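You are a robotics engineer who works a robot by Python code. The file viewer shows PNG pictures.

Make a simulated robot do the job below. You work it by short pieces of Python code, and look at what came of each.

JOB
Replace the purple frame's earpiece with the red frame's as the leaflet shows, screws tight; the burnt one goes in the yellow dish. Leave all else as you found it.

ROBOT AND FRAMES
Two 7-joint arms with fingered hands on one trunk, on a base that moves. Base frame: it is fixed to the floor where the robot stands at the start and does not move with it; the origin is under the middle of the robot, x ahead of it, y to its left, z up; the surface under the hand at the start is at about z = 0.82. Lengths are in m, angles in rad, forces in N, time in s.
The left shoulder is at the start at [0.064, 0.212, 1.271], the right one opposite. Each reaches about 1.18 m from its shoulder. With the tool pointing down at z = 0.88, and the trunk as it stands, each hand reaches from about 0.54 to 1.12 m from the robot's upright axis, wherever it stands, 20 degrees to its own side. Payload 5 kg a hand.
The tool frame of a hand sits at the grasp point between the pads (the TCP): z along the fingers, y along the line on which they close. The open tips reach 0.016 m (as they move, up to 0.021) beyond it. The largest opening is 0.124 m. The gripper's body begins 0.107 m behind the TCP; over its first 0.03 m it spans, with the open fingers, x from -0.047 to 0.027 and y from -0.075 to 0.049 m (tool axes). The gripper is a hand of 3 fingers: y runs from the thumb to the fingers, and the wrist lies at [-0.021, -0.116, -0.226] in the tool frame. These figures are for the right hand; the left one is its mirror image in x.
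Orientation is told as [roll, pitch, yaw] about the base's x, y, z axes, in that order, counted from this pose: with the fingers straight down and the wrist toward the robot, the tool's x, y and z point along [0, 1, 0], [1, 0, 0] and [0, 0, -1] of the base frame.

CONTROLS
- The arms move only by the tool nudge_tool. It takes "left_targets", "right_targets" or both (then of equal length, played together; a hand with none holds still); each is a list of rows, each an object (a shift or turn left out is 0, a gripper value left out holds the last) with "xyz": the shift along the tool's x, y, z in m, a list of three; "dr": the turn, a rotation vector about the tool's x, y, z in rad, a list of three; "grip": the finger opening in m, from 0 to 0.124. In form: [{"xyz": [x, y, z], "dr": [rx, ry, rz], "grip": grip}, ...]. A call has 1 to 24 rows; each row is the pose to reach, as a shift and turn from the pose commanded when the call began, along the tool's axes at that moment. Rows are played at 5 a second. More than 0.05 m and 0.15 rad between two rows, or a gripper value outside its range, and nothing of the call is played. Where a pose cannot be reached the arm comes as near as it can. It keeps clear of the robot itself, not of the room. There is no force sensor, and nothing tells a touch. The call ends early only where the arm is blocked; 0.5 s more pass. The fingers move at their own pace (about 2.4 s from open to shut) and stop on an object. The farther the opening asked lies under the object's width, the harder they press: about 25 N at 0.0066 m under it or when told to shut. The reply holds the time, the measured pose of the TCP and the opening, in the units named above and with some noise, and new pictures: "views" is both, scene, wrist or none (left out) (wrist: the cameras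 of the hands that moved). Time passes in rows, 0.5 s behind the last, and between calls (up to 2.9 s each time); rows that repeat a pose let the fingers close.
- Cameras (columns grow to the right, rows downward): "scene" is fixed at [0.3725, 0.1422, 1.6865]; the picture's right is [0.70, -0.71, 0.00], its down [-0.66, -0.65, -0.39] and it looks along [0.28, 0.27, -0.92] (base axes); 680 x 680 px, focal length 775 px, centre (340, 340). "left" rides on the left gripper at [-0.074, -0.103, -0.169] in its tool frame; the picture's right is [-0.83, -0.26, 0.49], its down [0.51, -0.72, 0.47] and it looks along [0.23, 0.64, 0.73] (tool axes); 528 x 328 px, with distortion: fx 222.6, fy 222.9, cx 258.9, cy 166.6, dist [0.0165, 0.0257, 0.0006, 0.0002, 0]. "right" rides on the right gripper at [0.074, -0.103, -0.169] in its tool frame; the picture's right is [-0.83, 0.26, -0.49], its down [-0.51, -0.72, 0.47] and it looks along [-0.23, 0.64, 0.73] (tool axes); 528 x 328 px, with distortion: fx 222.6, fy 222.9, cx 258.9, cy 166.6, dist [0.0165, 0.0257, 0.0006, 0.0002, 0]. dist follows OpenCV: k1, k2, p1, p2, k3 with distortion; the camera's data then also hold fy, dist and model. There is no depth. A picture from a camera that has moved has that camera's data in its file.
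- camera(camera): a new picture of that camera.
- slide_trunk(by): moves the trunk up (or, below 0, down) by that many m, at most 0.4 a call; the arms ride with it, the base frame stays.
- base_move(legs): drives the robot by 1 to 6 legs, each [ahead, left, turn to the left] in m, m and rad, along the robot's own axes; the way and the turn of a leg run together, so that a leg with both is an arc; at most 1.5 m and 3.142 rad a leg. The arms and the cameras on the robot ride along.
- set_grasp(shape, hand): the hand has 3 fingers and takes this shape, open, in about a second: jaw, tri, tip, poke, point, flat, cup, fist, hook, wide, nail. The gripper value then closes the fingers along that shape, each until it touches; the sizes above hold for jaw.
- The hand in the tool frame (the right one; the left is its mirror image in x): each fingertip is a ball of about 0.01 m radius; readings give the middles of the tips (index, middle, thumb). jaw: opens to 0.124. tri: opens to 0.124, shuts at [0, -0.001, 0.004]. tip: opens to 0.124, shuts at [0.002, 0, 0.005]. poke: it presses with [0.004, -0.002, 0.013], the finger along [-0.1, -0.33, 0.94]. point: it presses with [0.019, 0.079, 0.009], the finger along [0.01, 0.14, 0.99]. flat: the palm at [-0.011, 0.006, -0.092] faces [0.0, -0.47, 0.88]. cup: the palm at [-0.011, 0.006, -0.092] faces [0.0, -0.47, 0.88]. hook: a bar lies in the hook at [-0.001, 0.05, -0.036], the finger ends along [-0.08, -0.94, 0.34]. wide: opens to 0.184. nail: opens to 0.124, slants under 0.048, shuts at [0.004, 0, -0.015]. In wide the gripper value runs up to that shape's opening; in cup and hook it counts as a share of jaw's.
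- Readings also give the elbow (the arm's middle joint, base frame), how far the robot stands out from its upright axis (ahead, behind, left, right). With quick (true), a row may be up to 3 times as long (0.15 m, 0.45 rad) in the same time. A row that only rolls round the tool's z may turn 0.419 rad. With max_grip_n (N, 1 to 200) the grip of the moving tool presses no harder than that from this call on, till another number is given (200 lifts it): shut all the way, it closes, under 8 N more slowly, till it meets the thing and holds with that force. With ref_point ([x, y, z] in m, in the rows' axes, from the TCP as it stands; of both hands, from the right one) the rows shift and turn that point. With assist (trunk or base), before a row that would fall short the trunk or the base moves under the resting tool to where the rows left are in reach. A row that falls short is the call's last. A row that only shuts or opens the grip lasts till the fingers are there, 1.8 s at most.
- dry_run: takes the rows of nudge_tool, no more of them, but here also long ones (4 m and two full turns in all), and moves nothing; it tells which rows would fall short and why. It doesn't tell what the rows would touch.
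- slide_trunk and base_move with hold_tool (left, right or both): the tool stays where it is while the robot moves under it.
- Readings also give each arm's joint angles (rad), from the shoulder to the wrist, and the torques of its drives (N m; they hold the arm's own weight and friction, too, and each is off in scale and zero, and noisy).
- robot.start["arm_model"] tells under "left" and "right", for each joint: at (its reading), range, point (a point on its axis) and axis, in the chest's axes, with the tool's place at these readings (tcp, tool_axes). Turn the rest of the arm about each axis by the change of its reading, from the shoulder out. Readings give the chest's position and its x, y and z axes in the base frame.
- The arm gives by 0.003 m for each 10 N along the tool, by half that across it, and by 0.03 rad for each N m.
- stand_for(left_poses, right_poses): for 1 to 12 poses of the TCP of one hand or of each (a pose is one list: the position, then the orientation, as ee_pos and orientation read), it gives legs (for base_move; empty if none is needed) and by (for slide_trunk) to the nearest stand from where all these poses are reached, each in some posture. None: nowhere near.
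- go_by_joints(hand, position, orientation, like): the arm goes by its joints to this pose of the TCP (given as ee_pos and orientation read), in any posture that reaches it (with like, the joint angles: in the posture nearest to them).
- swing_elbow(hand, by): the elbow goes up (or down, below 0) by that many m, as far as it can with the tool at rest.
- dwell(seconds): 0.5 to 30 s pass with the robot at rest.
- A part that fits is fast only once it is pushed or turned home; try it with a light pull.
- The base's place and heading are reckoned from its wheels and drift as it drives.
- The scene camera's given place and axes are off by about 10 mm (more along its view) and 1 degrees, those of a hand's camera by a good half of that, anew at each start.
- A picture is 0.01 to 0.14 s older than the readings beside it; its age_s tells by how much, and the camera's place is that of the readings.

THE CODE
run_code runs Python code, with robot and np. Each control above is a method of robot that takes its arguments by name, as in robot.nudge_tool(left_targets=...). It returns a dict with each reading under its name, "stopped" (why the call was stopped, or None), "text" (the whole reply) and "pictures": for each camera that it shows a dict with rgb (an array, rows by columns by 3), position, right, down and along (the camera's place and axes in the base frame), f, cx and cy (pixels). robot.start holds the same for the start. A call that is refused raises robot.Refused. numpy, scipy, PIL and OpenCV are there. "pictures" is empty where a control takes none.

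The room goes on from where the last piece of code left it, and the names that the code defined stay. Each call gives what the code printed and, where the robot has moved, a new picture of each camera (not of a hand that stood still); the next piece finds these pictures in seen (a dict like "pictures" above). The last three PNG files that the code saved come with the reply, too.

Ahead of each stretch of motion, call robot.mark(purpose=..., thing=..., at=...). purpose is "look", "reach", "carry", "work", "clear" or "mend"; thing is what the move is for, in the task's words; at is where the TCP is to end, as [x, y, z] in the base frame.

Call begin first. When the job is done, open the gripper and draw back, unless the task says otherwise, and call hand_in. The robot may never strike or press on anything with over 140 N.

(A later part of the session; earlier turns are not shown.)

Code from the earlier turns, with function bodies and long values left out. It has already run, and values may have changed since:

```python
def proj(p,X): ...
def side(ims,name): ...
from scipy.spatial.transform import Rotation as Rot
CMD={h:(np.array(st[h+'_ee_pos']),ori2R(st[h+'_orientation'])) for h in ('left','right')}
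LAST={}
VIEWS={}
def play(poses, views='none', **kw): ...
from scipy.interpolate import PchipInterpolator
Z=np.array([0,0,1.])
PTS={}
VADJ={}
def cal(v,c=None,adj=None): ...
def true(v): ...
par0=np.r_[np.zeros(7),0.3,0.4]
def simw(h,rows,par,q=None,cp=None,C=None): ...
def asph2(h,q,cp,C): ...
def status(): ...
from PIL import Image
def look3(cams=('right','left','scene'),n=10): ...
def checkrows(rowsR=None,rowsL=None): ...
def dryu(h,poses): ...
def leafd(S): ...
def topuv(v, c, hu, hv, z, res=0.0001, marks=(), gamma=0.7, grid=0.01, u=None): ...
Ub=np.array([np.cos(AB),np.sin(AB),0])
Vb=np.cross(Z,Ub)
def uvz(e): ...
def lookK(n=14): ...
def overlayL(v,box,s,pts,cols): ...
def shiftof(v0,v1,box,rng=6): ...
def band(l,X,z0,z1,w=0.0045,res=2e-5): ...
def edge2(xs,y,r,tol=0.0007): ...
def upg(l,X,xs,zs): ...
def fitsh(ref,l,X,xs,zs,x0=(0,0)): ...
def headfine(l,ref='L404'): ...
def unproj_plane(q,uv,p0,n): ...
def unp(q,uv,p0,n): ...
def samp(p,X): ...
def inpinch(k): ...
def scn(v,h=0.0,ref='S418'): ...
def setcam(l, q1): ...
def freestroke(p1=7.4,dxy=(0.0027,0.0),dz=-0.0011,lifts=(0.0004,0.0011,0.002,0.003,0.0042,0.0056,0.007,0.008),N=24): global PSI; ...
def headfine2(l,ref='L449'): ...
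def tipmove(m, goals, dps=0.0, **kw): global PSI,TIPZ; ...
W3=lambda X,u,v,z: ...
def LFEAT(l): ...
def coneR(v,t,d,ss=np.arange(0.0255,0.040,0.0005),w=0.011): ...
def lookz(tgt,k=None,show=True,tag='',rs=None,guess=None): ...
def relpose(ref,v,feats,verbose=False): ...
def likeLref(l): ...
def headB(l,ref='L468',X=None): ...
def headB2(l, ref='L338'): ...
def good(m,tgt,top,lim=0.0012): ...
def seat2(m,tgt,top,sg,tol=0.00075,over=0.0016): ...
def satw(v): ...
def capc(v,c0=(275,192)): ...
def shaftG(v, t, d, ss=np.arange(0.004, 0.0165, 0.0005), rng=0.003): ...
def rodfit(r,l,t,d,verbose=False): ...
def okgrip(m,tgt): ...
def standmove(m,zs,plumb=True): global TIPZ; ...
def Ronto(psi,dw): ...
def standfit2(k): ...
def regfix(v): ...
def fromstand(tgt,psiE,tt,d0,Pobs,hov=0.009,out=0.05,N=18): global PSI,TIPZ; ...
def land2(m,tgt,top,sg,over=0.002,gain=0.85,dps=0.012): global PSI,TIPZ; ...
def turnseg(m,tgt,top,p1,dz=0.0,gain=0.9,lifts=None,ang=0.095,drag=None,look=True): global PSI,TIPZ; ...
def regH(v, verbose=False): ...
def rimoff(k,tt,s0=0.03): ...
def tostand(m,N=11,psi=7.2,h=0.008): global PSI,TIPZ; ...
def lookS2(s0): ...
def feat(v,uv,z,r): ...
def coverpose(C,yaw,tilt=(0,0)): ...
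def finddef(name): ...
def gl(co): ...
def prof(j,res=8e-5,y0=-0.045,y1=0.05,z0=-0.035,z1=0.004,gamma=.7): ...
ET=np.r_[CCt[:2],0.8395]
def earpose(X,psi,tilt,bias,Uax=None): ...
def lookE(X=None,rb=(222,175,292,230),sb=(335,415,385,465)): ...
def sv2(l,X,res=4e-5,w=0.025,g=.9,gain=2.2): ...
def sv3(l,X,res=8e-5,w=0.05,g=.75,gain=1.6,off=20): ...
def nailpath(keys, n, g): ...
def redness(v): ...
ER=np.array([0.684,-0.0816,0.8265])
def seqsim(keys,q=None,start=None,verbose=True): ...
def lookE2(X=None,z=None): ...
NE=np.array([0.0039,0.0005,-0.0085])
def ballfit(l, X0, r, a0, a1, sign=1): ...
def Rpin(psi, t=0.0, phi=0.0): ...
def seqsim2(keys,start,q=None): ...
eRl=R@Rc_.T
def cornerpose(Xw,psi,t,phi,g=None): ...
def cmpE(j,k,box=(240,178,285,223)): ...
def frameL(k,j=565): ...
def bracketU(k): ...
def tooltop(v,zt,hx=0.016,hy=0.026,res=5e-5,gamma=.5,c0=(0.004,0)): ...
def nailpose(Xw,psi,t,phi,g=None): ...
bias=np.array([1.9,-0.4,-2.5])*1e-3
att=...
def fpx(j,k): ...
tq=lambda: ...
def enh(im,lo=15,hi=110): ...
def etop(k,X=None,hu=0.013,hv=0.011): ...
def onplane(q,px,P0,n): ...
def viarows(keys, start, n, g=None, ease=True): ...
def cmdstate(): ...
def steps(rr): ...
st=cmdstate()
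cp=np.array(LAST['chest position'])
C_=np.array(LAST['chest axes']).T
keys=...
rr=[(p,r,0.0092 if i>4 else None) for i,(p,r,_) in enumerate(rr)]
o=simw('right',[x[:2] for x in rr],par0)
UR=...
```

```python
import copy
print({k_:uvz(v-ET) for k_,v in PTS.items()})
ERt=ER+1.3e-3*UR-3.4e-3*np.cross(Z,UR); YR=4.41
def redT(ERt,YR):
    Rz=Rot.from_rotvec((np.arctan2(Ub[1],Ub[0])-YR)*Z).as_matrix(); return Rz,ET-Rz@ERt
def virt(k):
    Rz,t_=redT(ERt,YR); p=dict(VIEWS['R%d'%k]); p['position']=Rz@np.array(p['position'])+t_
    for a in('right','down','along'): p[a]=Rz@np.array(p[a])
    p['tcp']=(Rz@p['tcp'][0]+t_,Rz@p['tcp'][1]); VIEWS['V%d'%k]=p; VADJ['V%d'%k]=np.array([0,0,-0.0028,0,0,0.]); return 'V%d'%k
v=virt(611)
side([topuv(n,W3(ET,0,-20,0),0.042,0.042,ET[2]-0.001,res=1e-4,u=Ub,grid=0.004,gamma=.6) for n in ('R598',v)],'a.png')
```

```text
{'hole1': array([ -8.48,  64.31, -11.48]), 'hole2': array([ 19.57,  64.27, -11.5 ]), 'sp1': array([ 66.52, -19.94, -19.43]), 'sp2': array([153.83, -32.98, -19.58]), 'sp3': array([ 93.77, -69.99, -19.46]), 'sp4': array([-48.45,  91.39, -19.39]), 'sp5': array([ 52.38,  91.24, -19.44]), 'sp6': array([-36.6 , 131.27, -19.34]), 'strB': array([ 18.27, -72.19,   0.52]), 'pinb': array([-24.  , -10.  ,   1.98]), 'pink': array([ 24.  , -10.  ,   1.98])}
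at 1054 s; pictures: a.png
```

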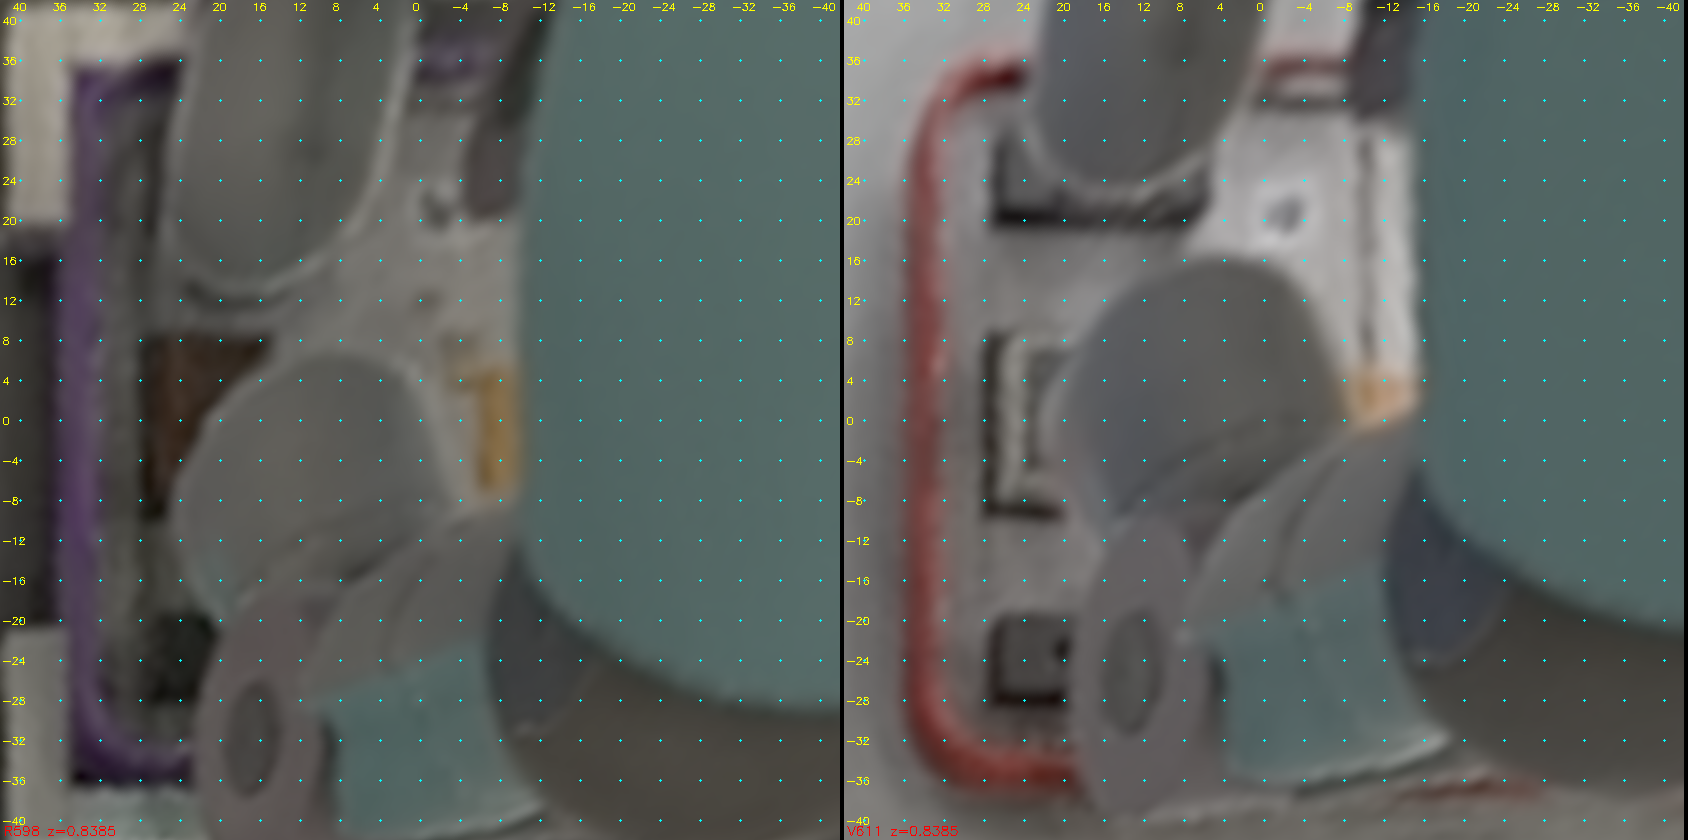

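```python
from scipy.ndimage import map_coordinates
def edge(v,axis,c0,span,z,sign,w=2.2,ch=None):
    # place (mm) of an edge near c0 along U (axis 0) or V (axis 1), averaged over span of the other axis, on level z (mm over ET); sign: +1 brighter toward +
    q=cal(v); a=np.arange(c0-w,c0+w,0.05); b=np.linspace(span[0],span[1],15); A,B=np.meshgrid(a,b,indexing='ij')
    X=ET+1e-3*((A if axis==0 else B)[...,None]*Ub+(B if axis==0 else A)[...,None]*Vb+z*Z); uv=proj(q,X); im=VIEWS[v]['fl']; im=im.mean(2) if ch is None else im@np.array(ch)
    pr=map_coordinates(im,[uv[...,1],uv[...,0]],order=3).mean(1); g=sign*np.gradient(pr); i=g.argmax(); m=(g>0.5*g[i])&(np.abs(a-a[i])<1.2); wgt=(g-0.5*g[i])*m
    return round(float((a*wgt).sum()/wgt.sum()),2)
def edges(v):
    return dict(npost_in=edge(v,0,-20.2,(2.5,5),1,+1),npost_out=edge(v,0,-28,(3,5.5),-2.35,-1),fpost=edge(v,0,20,(2,5.5),-2.35,-1),pock_near=edge(v,0,-9,(4,6),-2.35,-1),pock_V=edge(v,1,6.5,(-6,6),-2.35,+1),npost_V=edge(v,1,6,(-26,-22),-2.35,+1),fpost_V=edge(v,1,6,(21,26),-2.35,+1),far=edge(v,0,7.5,(2,4.5),0.9,+1),pock_far=edge(v,0,9,(5,6.3),-1.1,+1))
for v in ('R575','R573','R598','R582','R578','V611'): print(v,edges(v))
P_,R_=true('V611'); print(uvz(P_+R_@NE-ET),att(R_),uvz(cal('V611')['position']-ET))
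Image.fromarray(topuv('V611',ET,0.04,0.02,ET[2]+0.0009,res=6e-5,u=Ub,grid=0.002,gamma=.7)).save('a.png')
```

```text
R575 {'npost_in': -19.98, 'npost_out': -28.0, 'fpost': 19.94, 'pock_near': -8.95, 'pock_V': 8.0, 'npost_V': 7.4, 'fpost_V': 7.17, 'far': 7.3, 'pock_far': 8.84}
R573 {'npost_in': -19.99, 'npost_out': -27.74, 'fpost': 19.93, 'pock_near': -9.05, 'pock_V': 8.12, 'npost_V': 7.53, 'fpost_V': 7.47, 'far': 8.41, 'pock_far': 9.14}
R598 {'npost_in': -20.11, 'npost_out': -27.82, 'fpost': 21.15, 'pock_near': -9.22, 'pock_V': 7.71, 'npost_V': 7.39, 'fpost_V': 7.16, 'far': 7.65, 'pock_far': 9.0}
R582 {'npost_in': -20.28, 'npost_out': -27.94, 'fpost': 17.87, 'pock_near': -8.97, 'pock_V': 7.63, 'npost_V': 5.73, 'fpost_V': 7.84, 'far': 7.61, 'pock_far': 9.19}
R578 {'npost_in': -20.84, 'npost_out': -27.82, 'fpost': 18.36, 'pock_near': -7.39, 'pock_V': 7.76, 'npost_V': 7.99, 'fpost_V': 5.16, 'far': 7.58, 'pock_far': 9.09}
V611 {'npost_in': -20.08, 'npost_out': -28.15, 'fpost': 19.97, 'pock_near': -9.2, 'pock_V': 7.82, 'npost_V': 7.32, 'fpost_V': 7.06, 'far': 5.91, 'pock_far': 9.23}
[ 0.75  3.4  15.26] {'yaw': -0.001, 't': -0.004, 'phi': 0.008} [-111.63   78.38  184.41]
at 1054 s; pictures: a.png
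```

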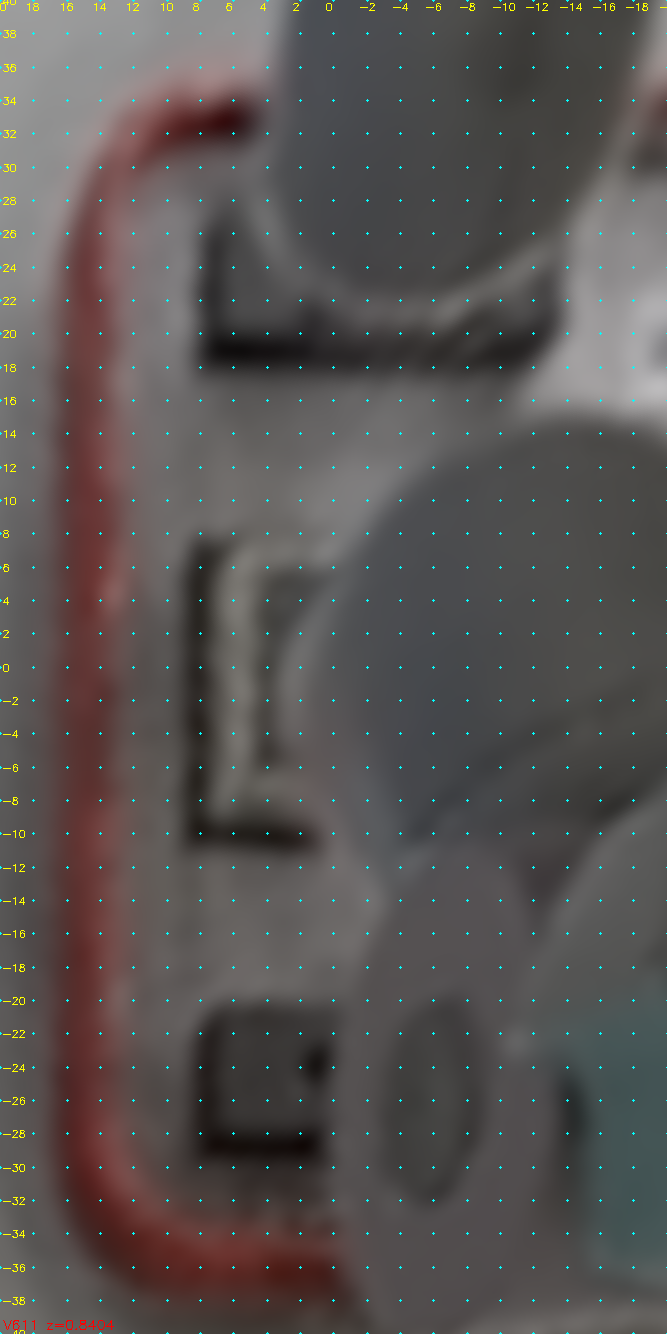

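```python
VR=np.cross(Z,UR); FR=np.array([UR,VR,Z])
def aboutF(F,dpsi=0,sh=(0,0,0),rv=(0,0,0),fs=(1.0,),g=None,pt=NE):
    P0,R0_=CMD['right']; c=P0+R0_@np.array(pt); w=np.array(rv)@F+dpsi*Z; out=[]
    for f in fs: R_=Rot.from_rotvec(w*f).as_matrix()@R0_; out.append((c+f*1e-3*(np.array(sh)@F)-R_@np.array(pt),R_,g))
    return out
EREF=dict(npost_in=-20.0,npost_out=-27.87,pock_near=-9.0,fpost=19.94,pock_V=7.9,npost_V=7.42,fpost_V=7.3)
ZR=[-0.0035]
def fingers(v):
    # thumb front and index rim in the tool frame (mm)
    P_,R_=true(v); q=cal(v); im=VIEWS[v]['fl'].mean(2); out=[]
    for xs,y0,y1 in (((-8,-4),1.5,7.5),((1,5),8.0,14)):
        ys=np.arange(y0,y1,0.05); X=P_+1e-3*(ys[:,None,None]*R_[:,1]+np.linspace(*xs,9)[None,:,None]*R_[:,0])-0.0076*R_[:,2]; uv=proj(q,X); out.append((ys,map_coordinates(im,[uv[...,1],uv[...,0]],order=3).mean(1)))
    return out
def lookR(useU=('npost_in','npost_out'),useV=('pock_V',),n=14):
    k=look3(('right',),n); v=virt(k); VADJ[v]=np.array([0,0,ZR[0],0,0,0.])
    for it in range(3):
        e=edges(v); du=np.mean([e[a]-EREF[a] for a in useU]); dv=np.mean([e[a]-EREF[a] for a in useV]); VADJ[v][:3]-=1e-3*(du*Ub+dv*Vb)
    P_,R_=true(v); Rz,t_=redT(ERt,YR); e=edges(v)
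    print(k,'nails',uvz(P_+R_@NE-ET),att(R_),'true-cmd',uvz(P_-(Rz@CMD['right'][0]+t_)),'adj',uvz(VADJ[v][:3]),'gap',LAST['right_finger_gap'],tq()); print('  ',e)
    return k,v
def tcmp(vs): side([tooltop(v,-0.0076,hx=0.014,hy=0.026) for v in vs],'a.png')
k,v=lookR(('npost_in','npost_out','fpost','pock_near'),('pock_V','npost_V','fpost_V'))
rr=aboutF(FR,-0.008,(-0.6,-2.3,-11),rv=(0,-0.008,0),fs=(0.4,0.8,1.0,1.0),g=0.0084)
robot.mark(purpose='reach',thing="red frame's earpiece",at=[round(float(x),4) for x in rr[-1][0]])
play({'right':rr},max_grip_n=5); k,v=lookR(); tcmp(['R598',v,'R604'])
```

```text
612 nails [ 1.27  3.26 14.56] {'yaw': -0.001, 't': -0.004, 'phi': 0.008} true-cmd [ 2.34  1.72 -3.91] adj [ 0.52 -0.14 -3.5 ] gap 0.0107 [45.17, 0.14, 16.0, -2.19, 0.01, 1.26, 0.3]
   {'npost_in': -19.91, 'npost_out': -27.95, 'fpost': 19.99, 'pock_near': -9.06, 'pock_V': 7.96, 'npost_V': 7.47, 'fpost_V': 7.19, 'far': 6.0, 'pock_far': 9.36}
code671:7: RuntimeWarning: invalid value encountered in scalar divide
  return round(float((a*wgt).sum()/wgt.sum()),2)
613 nails [1.95 1.89 3.14] {'yaw': -0.01, 't': 0.007, 'phi': 0.004} true-cmd [ 3.64  2.69 -4.35] adj [ 1.4   1.02 -3.5 ] gap 0.009 [47.72, 1.58, 15.34, -2.07, -0.44, 1.44, 0.38]
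   {'npost_in': -20.08, 'npost_out': -27.8, 'fpost': 18.3, 'pock_near': -9.0, 'pock_V': 7.9, 'npost_V': 7.18, 'fpost_V': 7.92, 'far': 6.13, 'pock_far': 9.66}
at 1055 s; pictures: scene, right, a.png
```

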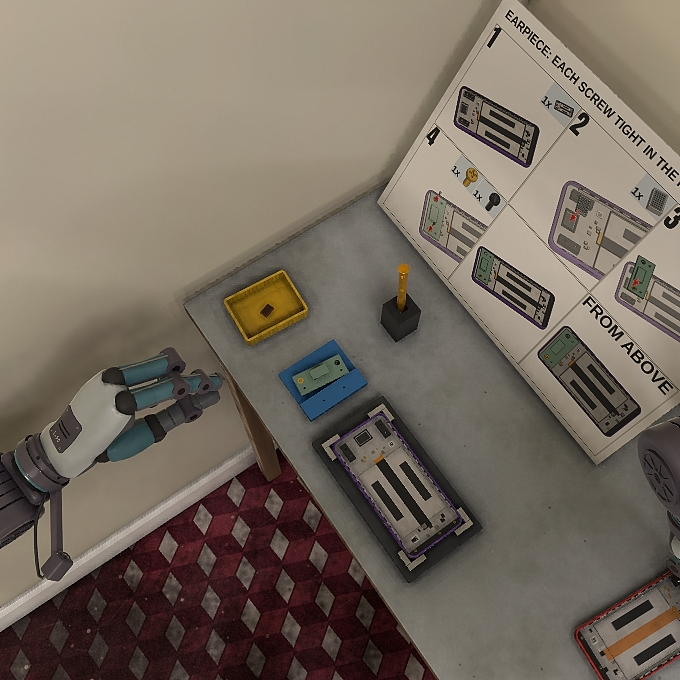

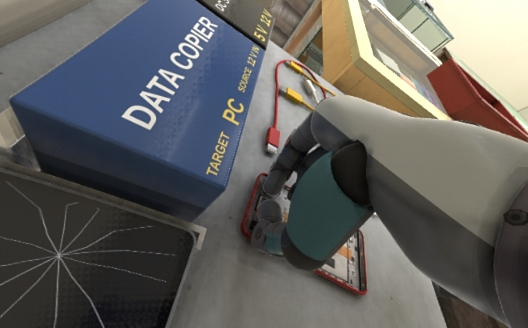

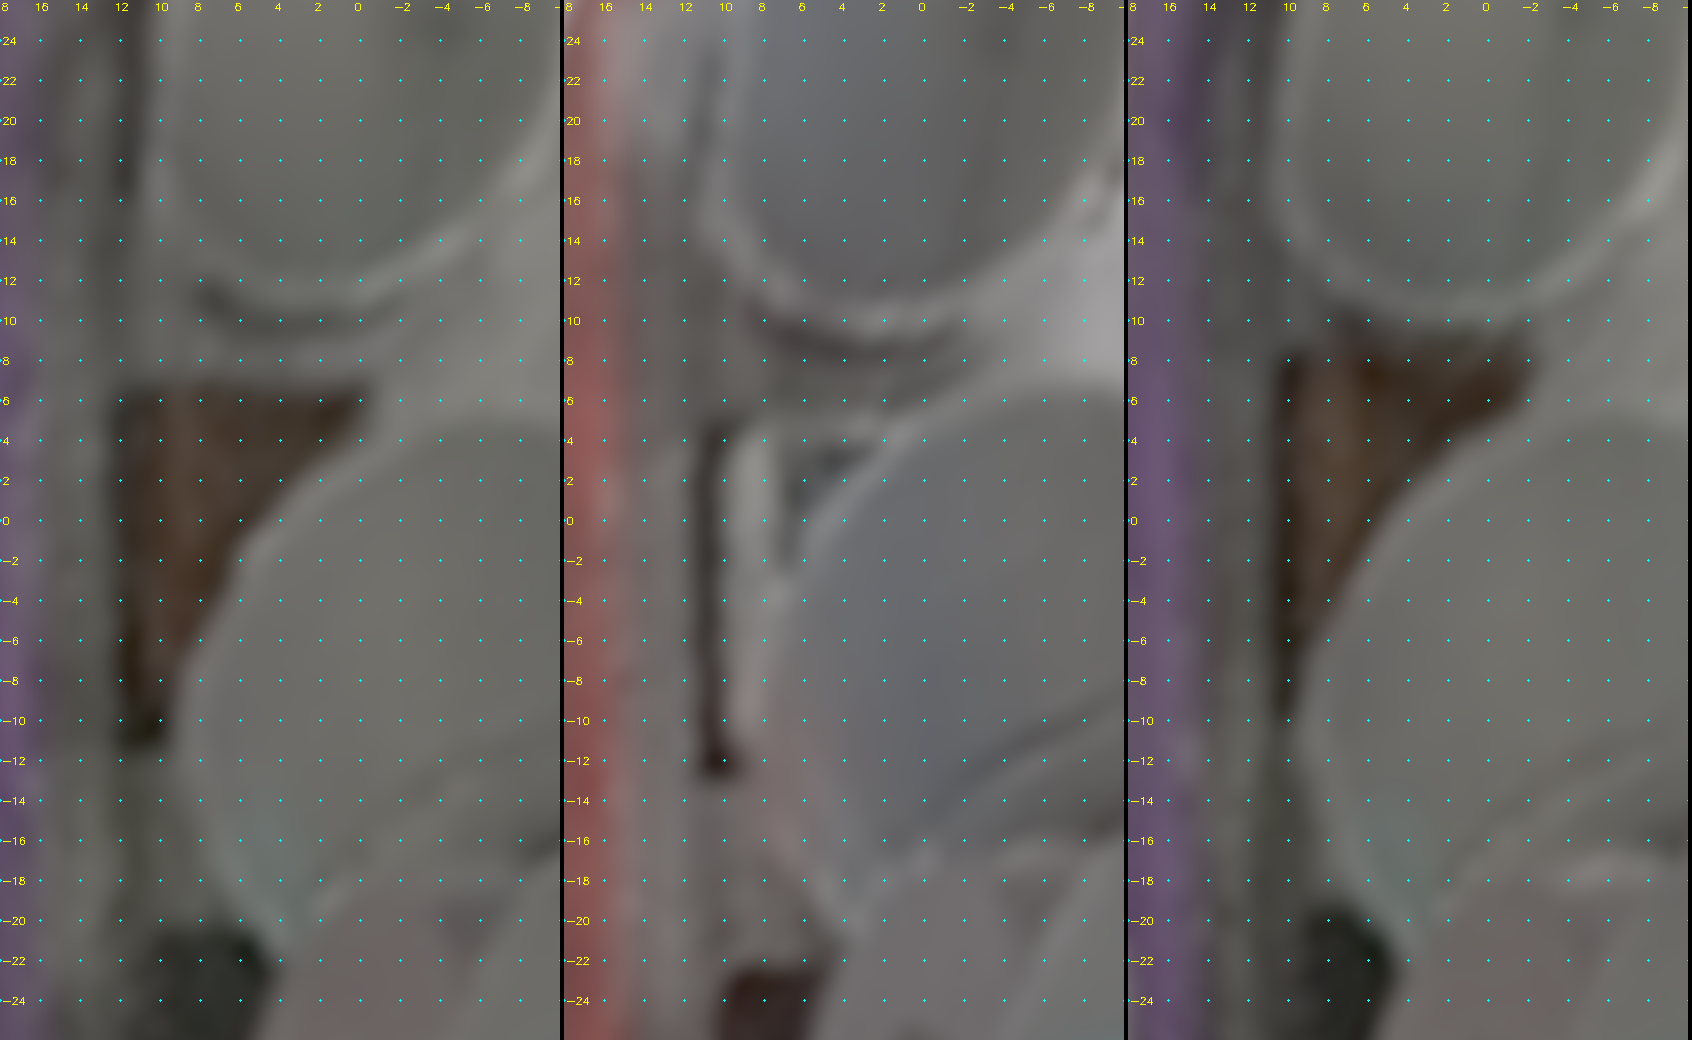

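```python
rr=aboutF(FR,0,(-1.2,-1.0,0),fs=(1.0,1.0,1.0,1.0,1.0),g=0.0101)
play({'right':rr},max_grip_n=5); k,v=lookR(); tcmp(['R598',v,'R604'])
```

```text
614 nails [0.61 0.67 2.79] {'yaw': -0.01, 't': 0.007, 'phi': 0.006} true-cmd [ 3.5   2.46 -4.69] adj [ 1.78  0.19 -3.5 ] gap 0.0101 [47.12, 1.14, 16.0, -2.45, -0.09, 1.51, 0.32]
   {'npost_in': -20.14, 'npost_out': -27.73, 'fpost': 19.8, 'pock_near': -9.31, 'pock_V': 7.9, 'npost_V': 7.27, 'fpost_V': 7.26, 'far': 5.89, 'pock_far': 9.76}
at 1056 s; pictures: scene, a.png
```

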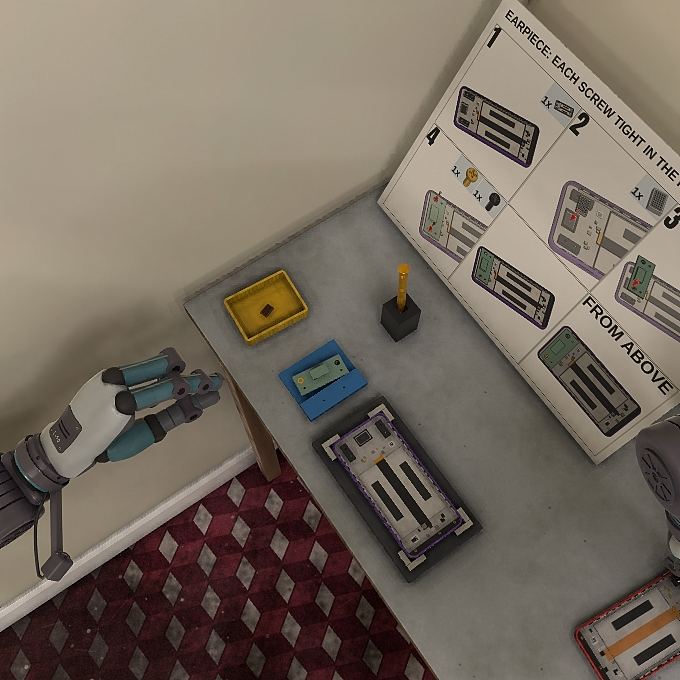

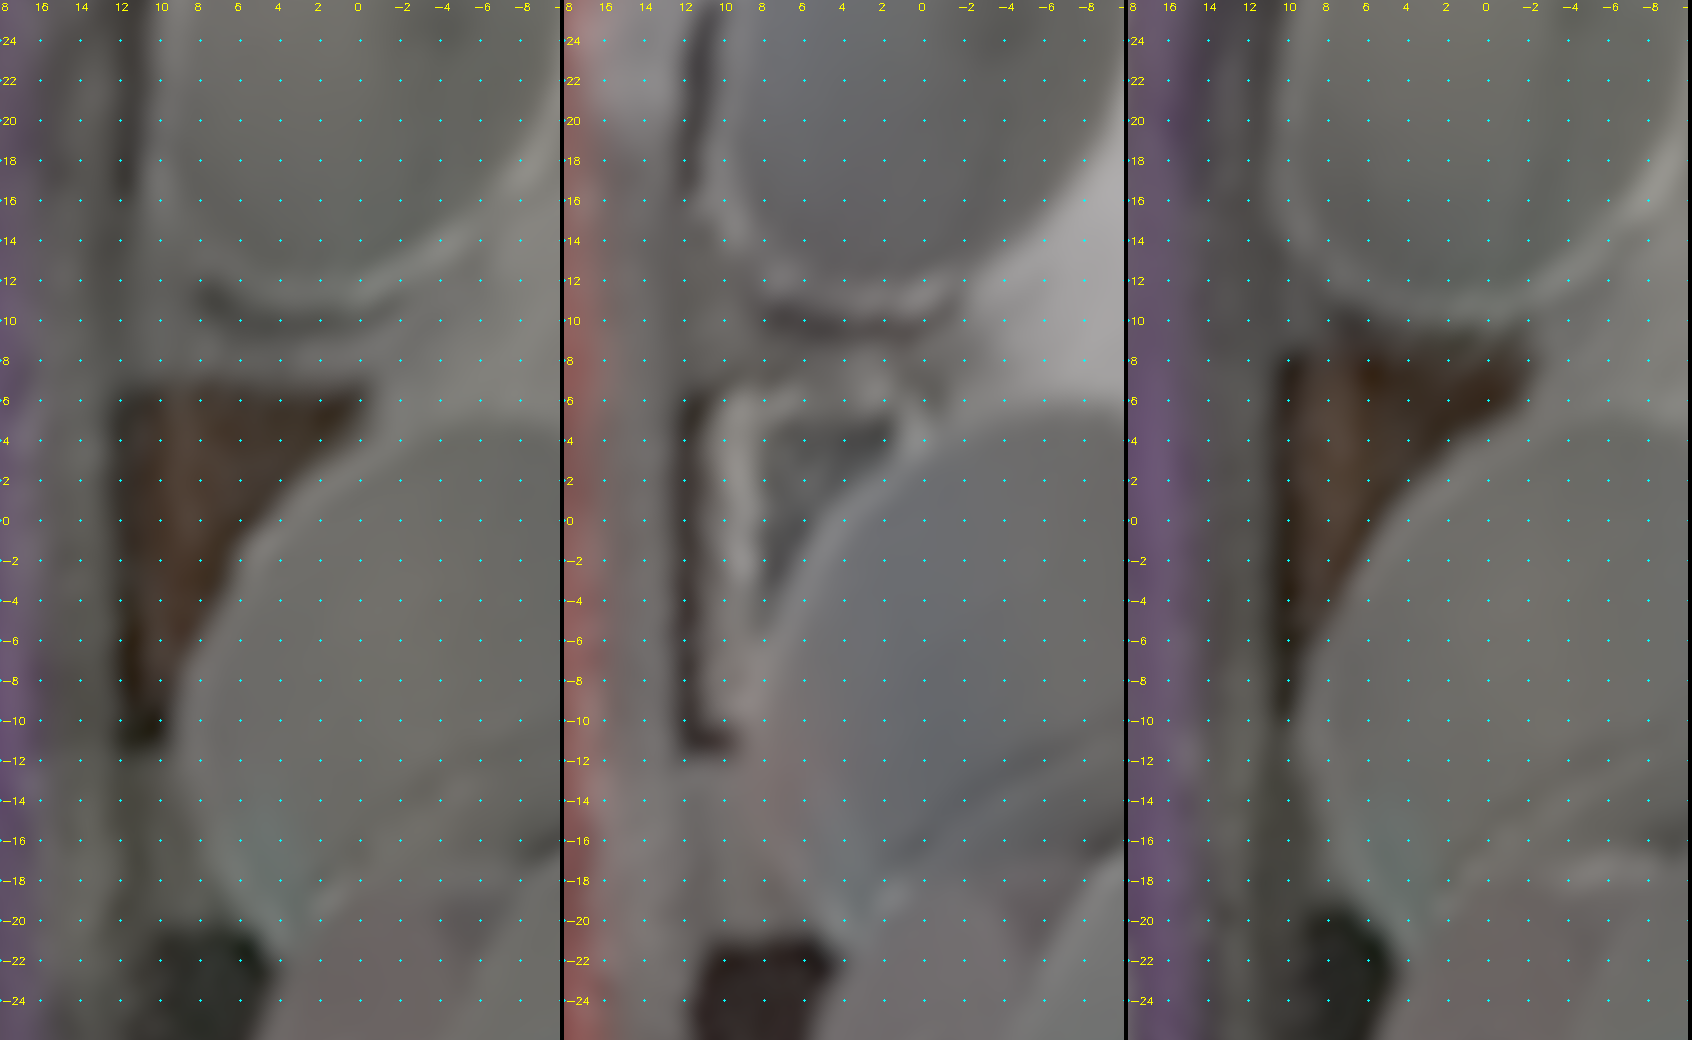

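```python
P0_,R0__=CMD['right']; play({'right':[(P0_,R0__,0.0111)]},max_grip_n=5); k,v=lookR(); tcmp(['R598',v,'R604'])
```

```text
615 nails [0.55 0.63 2.76] {'yaw': -0.01, 't': 0.007, 'phi': 0.006} true-cmd [ 3.45  2.42 -4.72] adj [ 1.69  0.14 -3.5 ] gap 0.0109 [47.89, 0.39, 16.02, -2.3, -0.32, 1.39, 0.39]
   {'npost_in': -20.14, 'npost_out': -27.73, 'fpost': 19.89, 'pock_near': -9.22, 'pock_V': 7.9, 'npost_V': 7.25, 'fpost_V': 7.27, 'far': 5.82, 'pock_far': 10.63}
at 1056 s; pictures: scene, a.png
```

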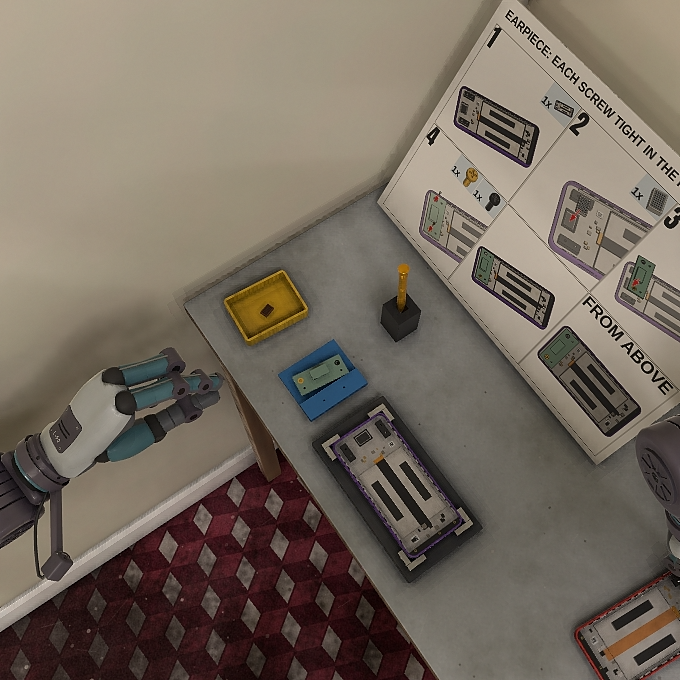

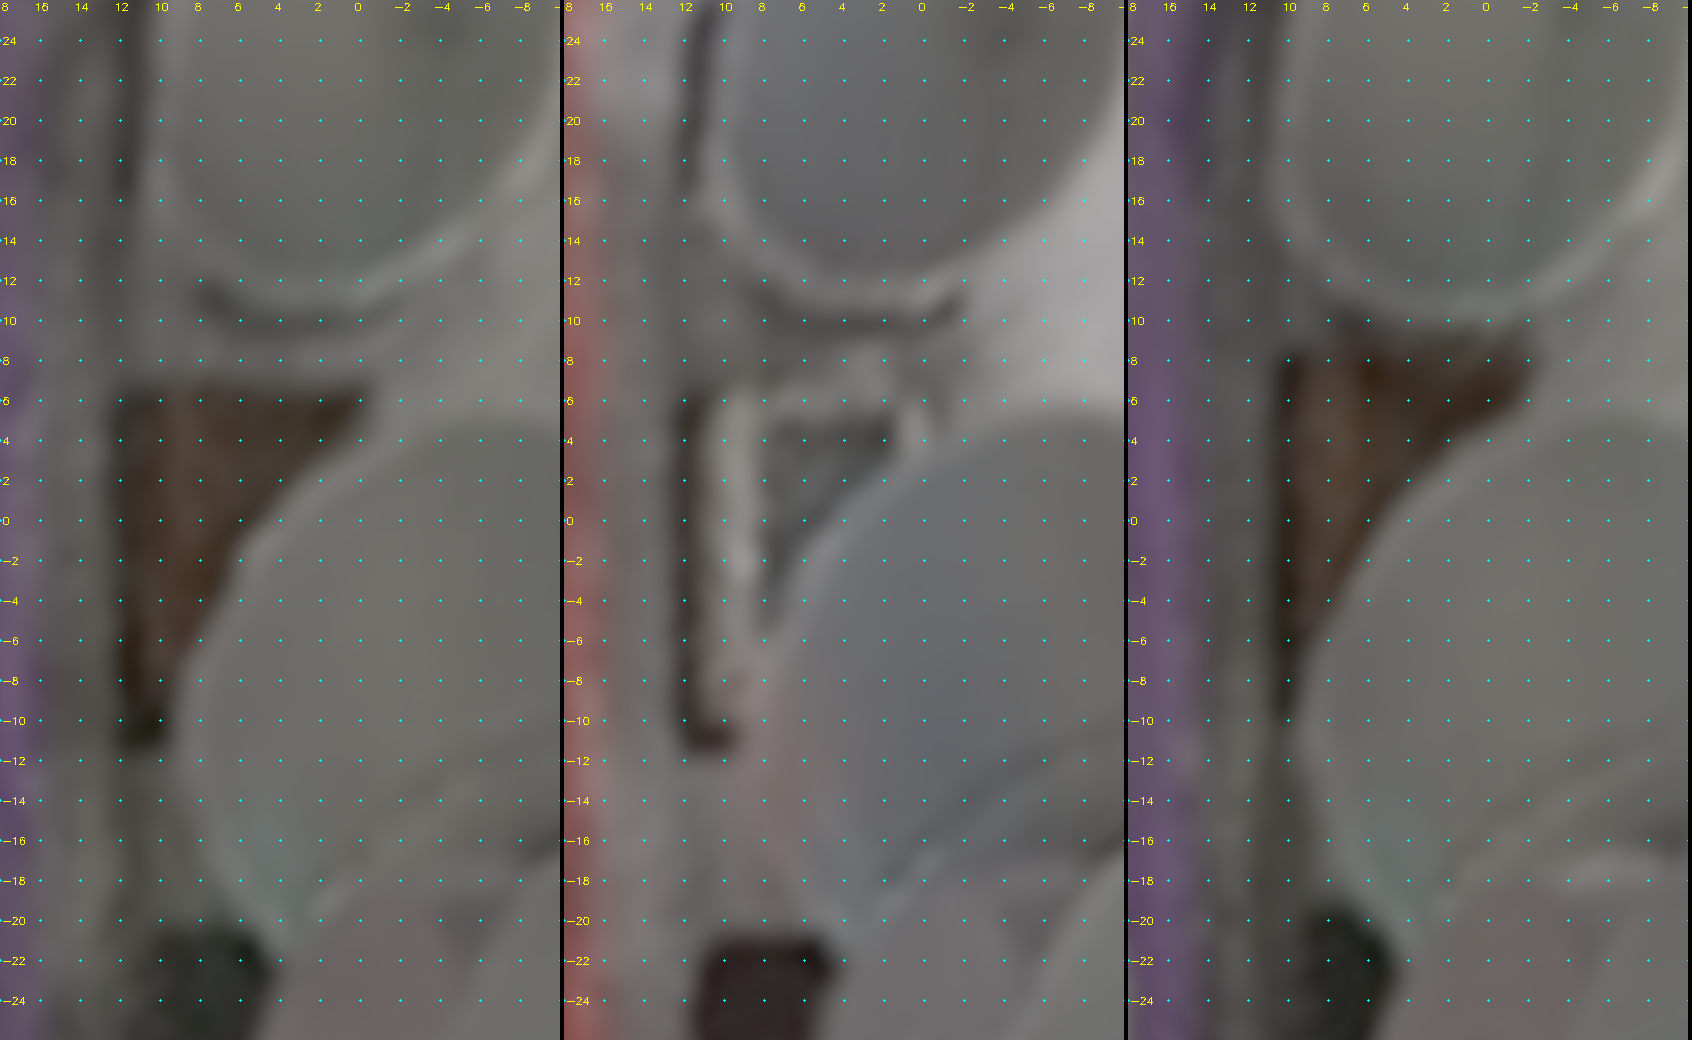

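```python
play({'right':aboutF(FR,0,(0.35,0.2,-4.4),fs=(0.55,1.0),g=0.0111)},max_grip_n=5); k,v=lookR(); tcmp(['R602',v,'R604'])
```

```text
616 nails [ 1.98  0.78 -1.24] {'yaw': -0.009, 't': 0.007, 'phi': 0.005} true-cmd [ 4.53  2.38 -4.32] adj [ 3.05  0.89 -3.5 ] gap 0.0114 [46.2, 1.21, 15.46, -1.84, 0.12, 1.56, 0.18]
   {'npost_in': -21.62, 'npost_out': -26.36, 'fpost': 17.83, 'pock_near': -7.63, 'pock_V': 7.9, 'npost_V': 7.19, 'fpost_V': 5.83, 'far': 7.35, 'pock_far': nan}
at 1057 s; pictures: scene, right, a.png
```

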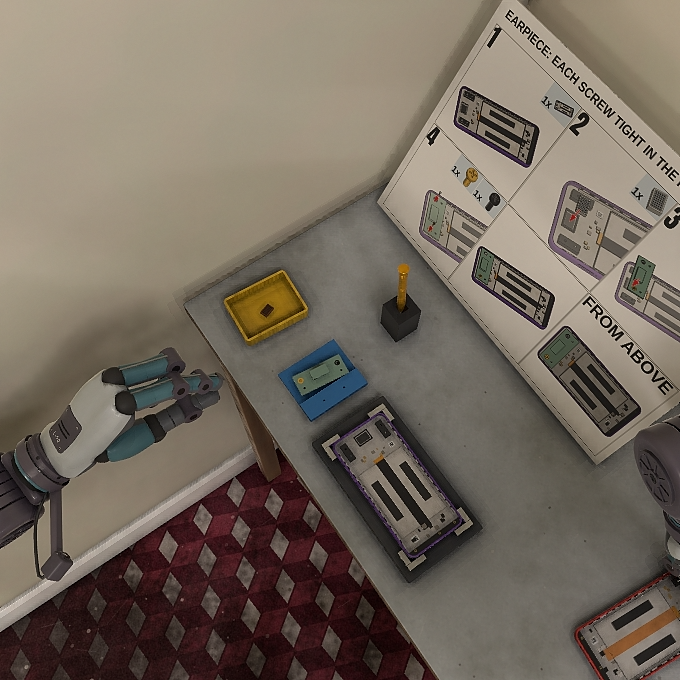

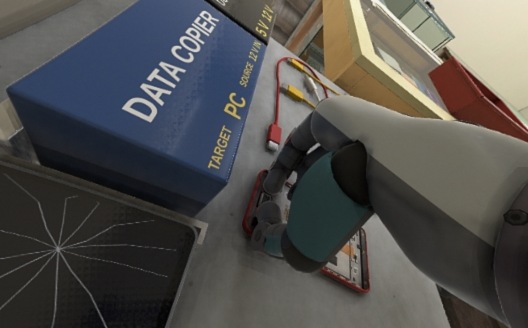

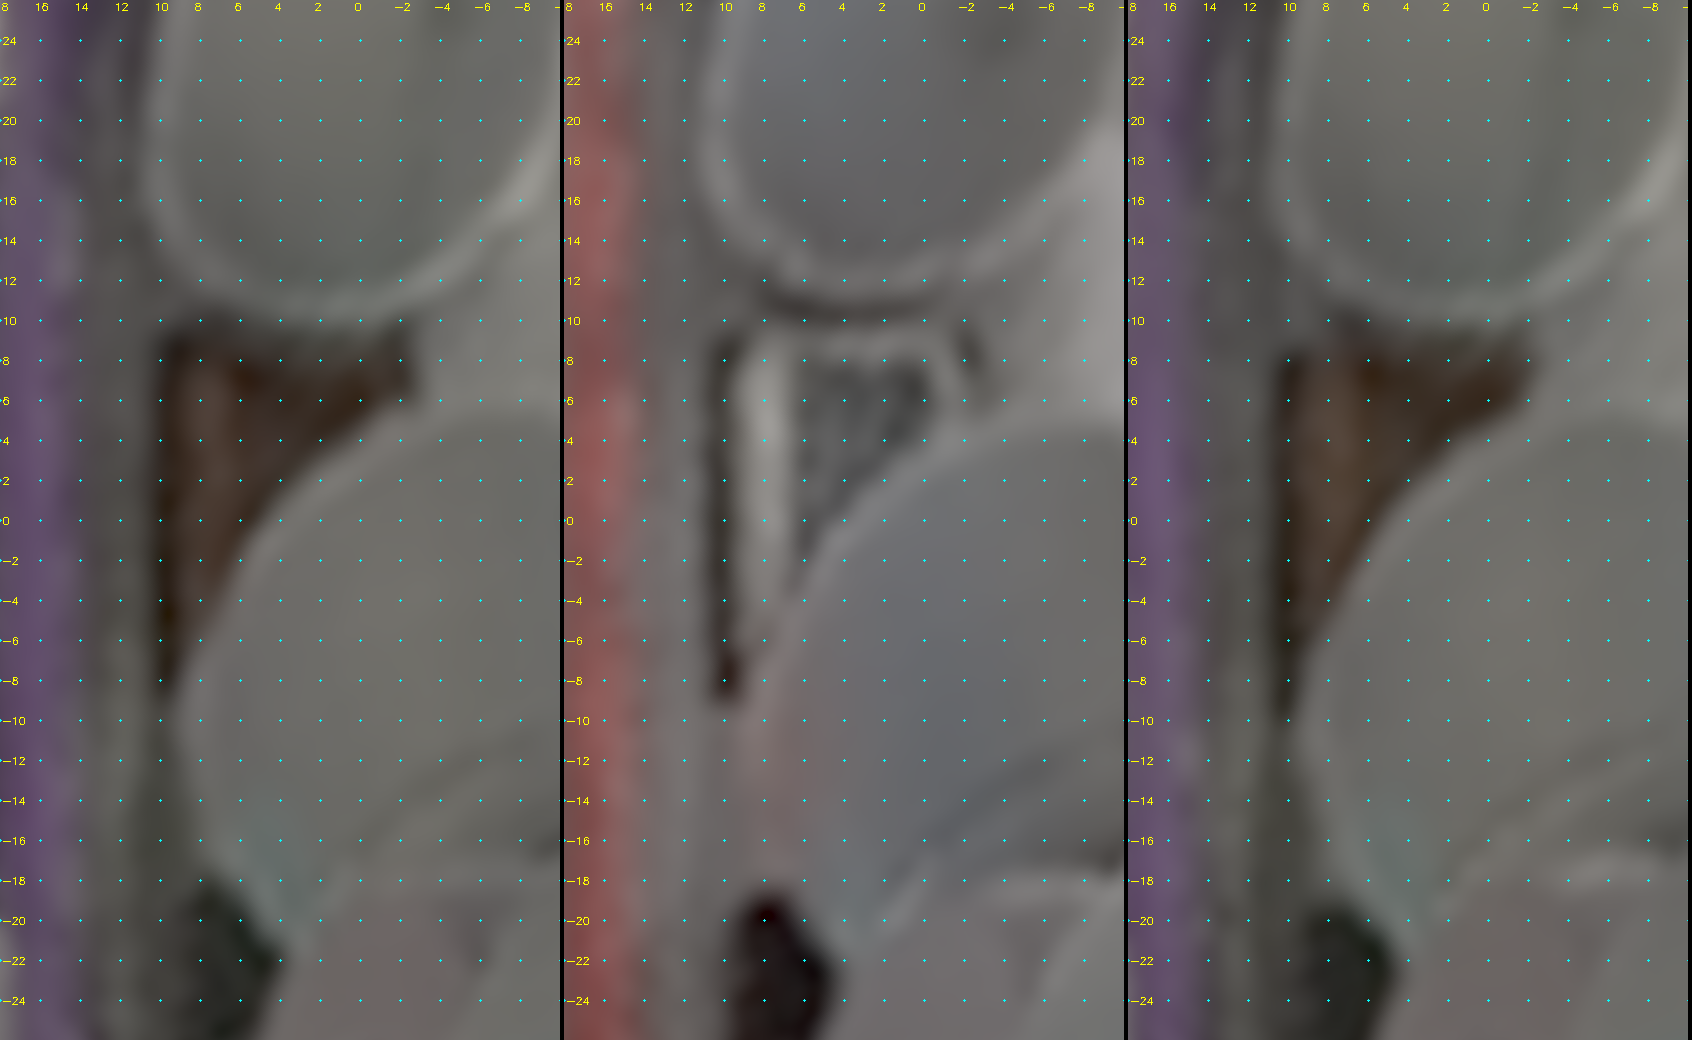

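```python
def fpx2(a,b):
    o={nm:np.round(shiftof(a,b,box_,rng=4)[0],2) for nm,box_ in dict(index=(266,178,280,192),thumb=(260,208,278,224),wall=(246,186,256,214),frame=(325,255,370,295)).items()}; print('px',a,b,o)
k,v=lookR(('npost_out',)); fpx2('R615','R616')
play({'right':aboutF(FR,0,(0,0.2,-1.6),g=0.0111)},max_grip_n=5); k,v=lookR(('npost_out',)); fpx2('R616','R%d'%k); tcmp(['V617',v,'R604'])
```

```text
617 nails [ 0.42  0.77 -1.24] {'yaw': -0.009, 't': 0.007, 'phi': 0.005} true-cmd [ 2.97  2.37 -4.32] adj [ 1.49  0.88 -3.5 ] gap 0.0114 [46.2, 1.21, 15.46, -1.84, 0.12, 1.56, 0.18]
   {'npost_in': -21.95, 'npost_out': -27.87, 'fpost': nan, 'pock_near': -7.14, 'pock_V': 7.9, 'npost_V': 7.11, 'fpost_V': 5.51, 'far': 9.06, 'pock_far': 11.07}
px R615 R616 {'index': array([-0.03, -0.35]), 'thumb': array([0.12, 0.27]), 'wall': array([ 2.22, -2.18]), 'frame': array([ 3.32, -0.35])}
618 nails [ 0.49  0.84 -1.26] {'yaw': -0.01, 't': 0.008, 'phi': 0.004} true-cmd [ 3.06  2.24 -2.74] adj [ 1.02  0.84 -3.5 ] gap 0.0113 [42.72, 1.34, 12.72, -1.55, 0.12, 0.88, 0.14]
   {'npost_in': -22.08, 'npost_out': -27.89, 'fpost': nan, 'pock_near': -9.26, 'pock_V': 7.9, 'npost_V': 7.2, 'fpost_V': 5.19, 'far': 9.01, 'pock_far': 11.02}
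px R616 R618 {'index': array([0.1 , 0.05]), 'thumb': array([-0.19, -0.  ]), 'wall': array([0.02, 0.05]), 'frame': array([0.07, 0.05])}
at 1058 s; pictures: scene, a.png
```

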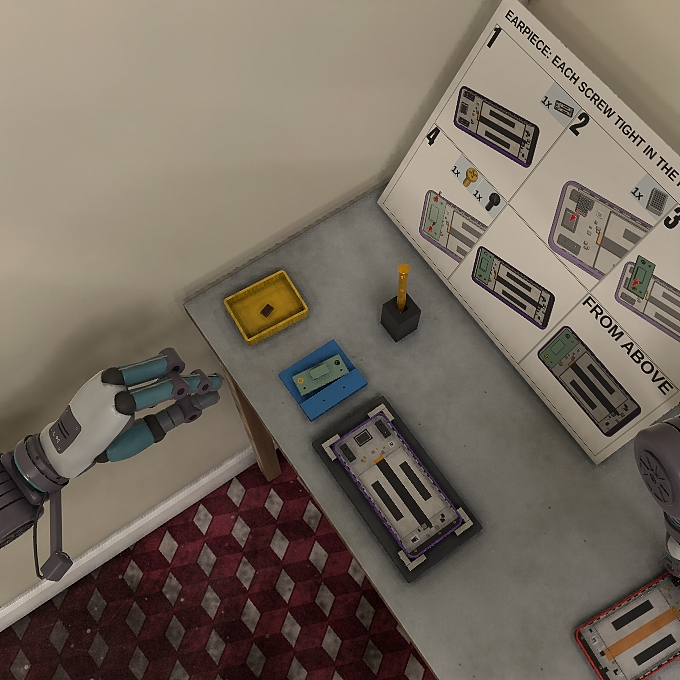

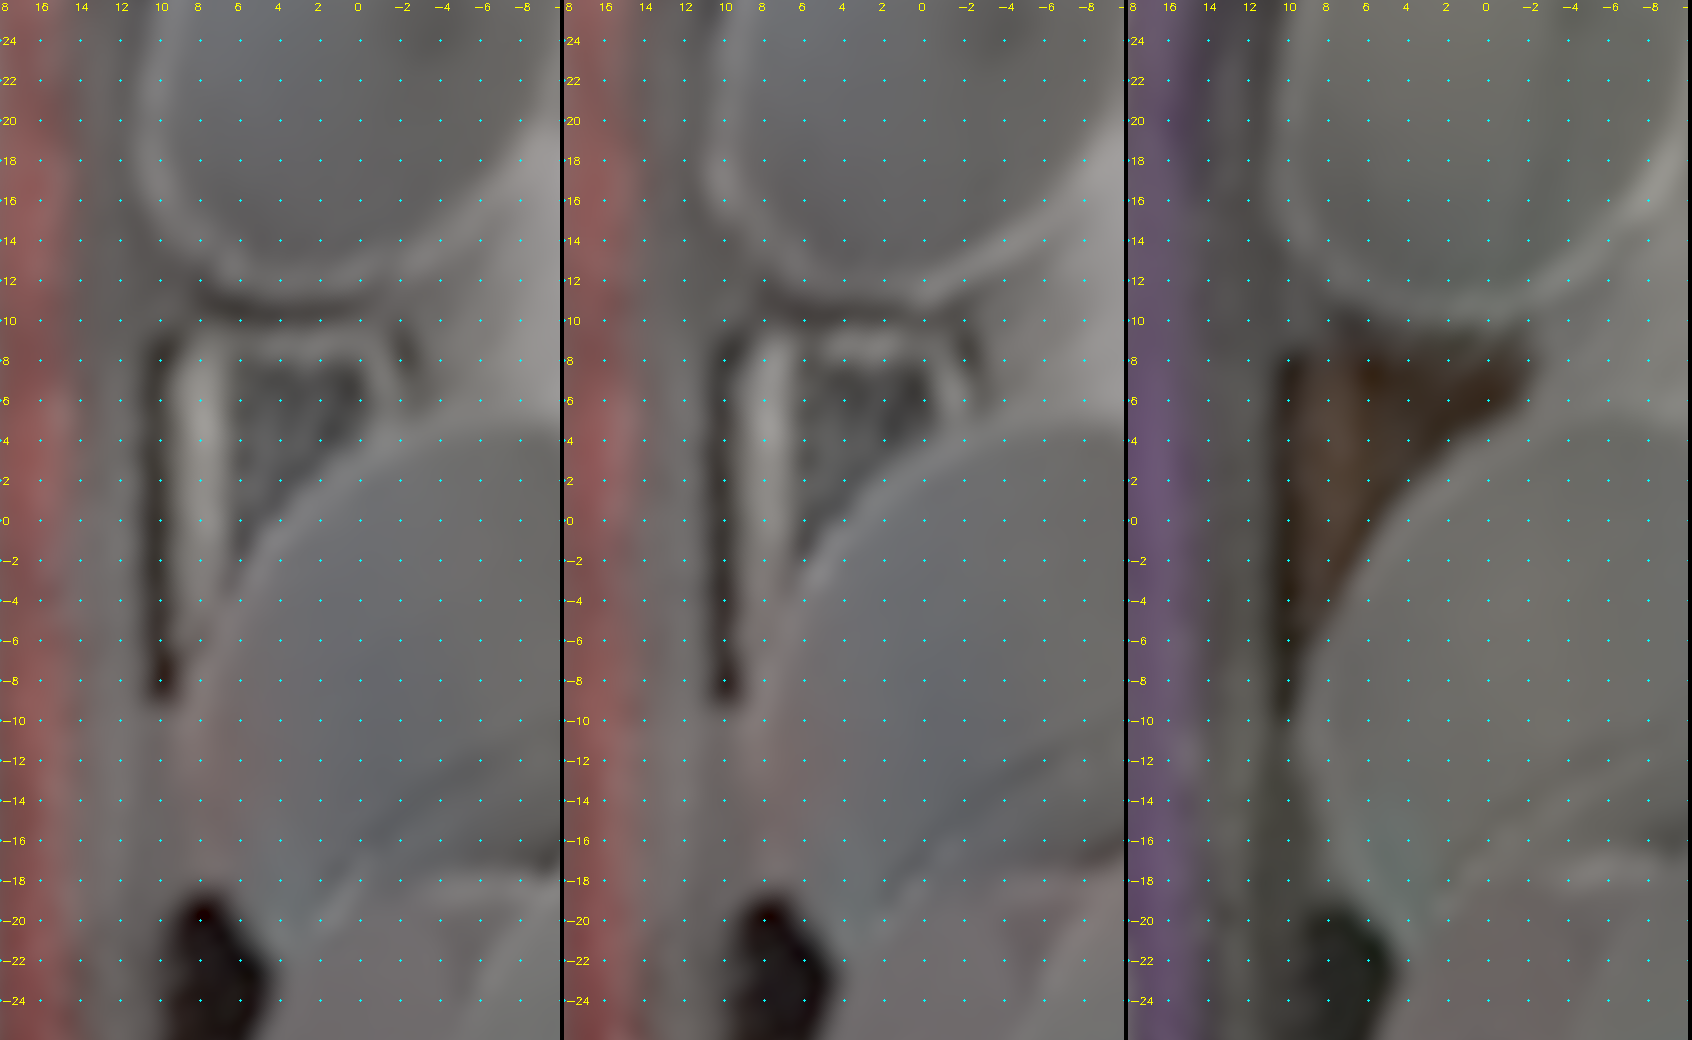

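```python
robot.mark(purpose='work',thing="red frame's earpiece",at=[round(float(x),4) for x in CMD['right'][0]])
P0_,R0__=CMD['right']; play({'right':[(P0_,R0__,0.0)]},max_grip_n=3); k,v=lookR(('npost_out',)); fpx2('R618','R%d'%k); print(LAST['right_fingertips']); tcmp(['V618',v,'R606'])
```

```text
619 nails [ 1.15  0.47 -1.53] {'yaw': -0.01, 't': 0.01, 'phi': 0.004} true-cmd [ 3.72  1.87 -3.02] adj [ 1.46  0.37 -3.5 ] gap 0.0094 [42.55, -1.05, 14.21, -2.37, -0.12, 0.54, 0.22]
   {'npost_in': -21.62, 'npost_out': -27.87, 'fpost': nan, 'pock_near': -9.52, 'pock_V': 7.9, 'npost_V': 7.1, 'fpost_V': 5.01, 'far': 7.97, 'pock_far': 10.9}
px R618 R619 {'index': array([-0.38,  0.74]), 'thumb': array([ 0.21, -0.71]), 'wall': array([-0.22,  0.2 ]), 'frame': array([-0.12,  0.59])}
[[0.0056, 0.0146, -0.0147], [-0.0123, -0.004, -0.0583], [0.0024, -0.0155, -0.0164]]
at 1059 s; pictures: scene, a.png
```

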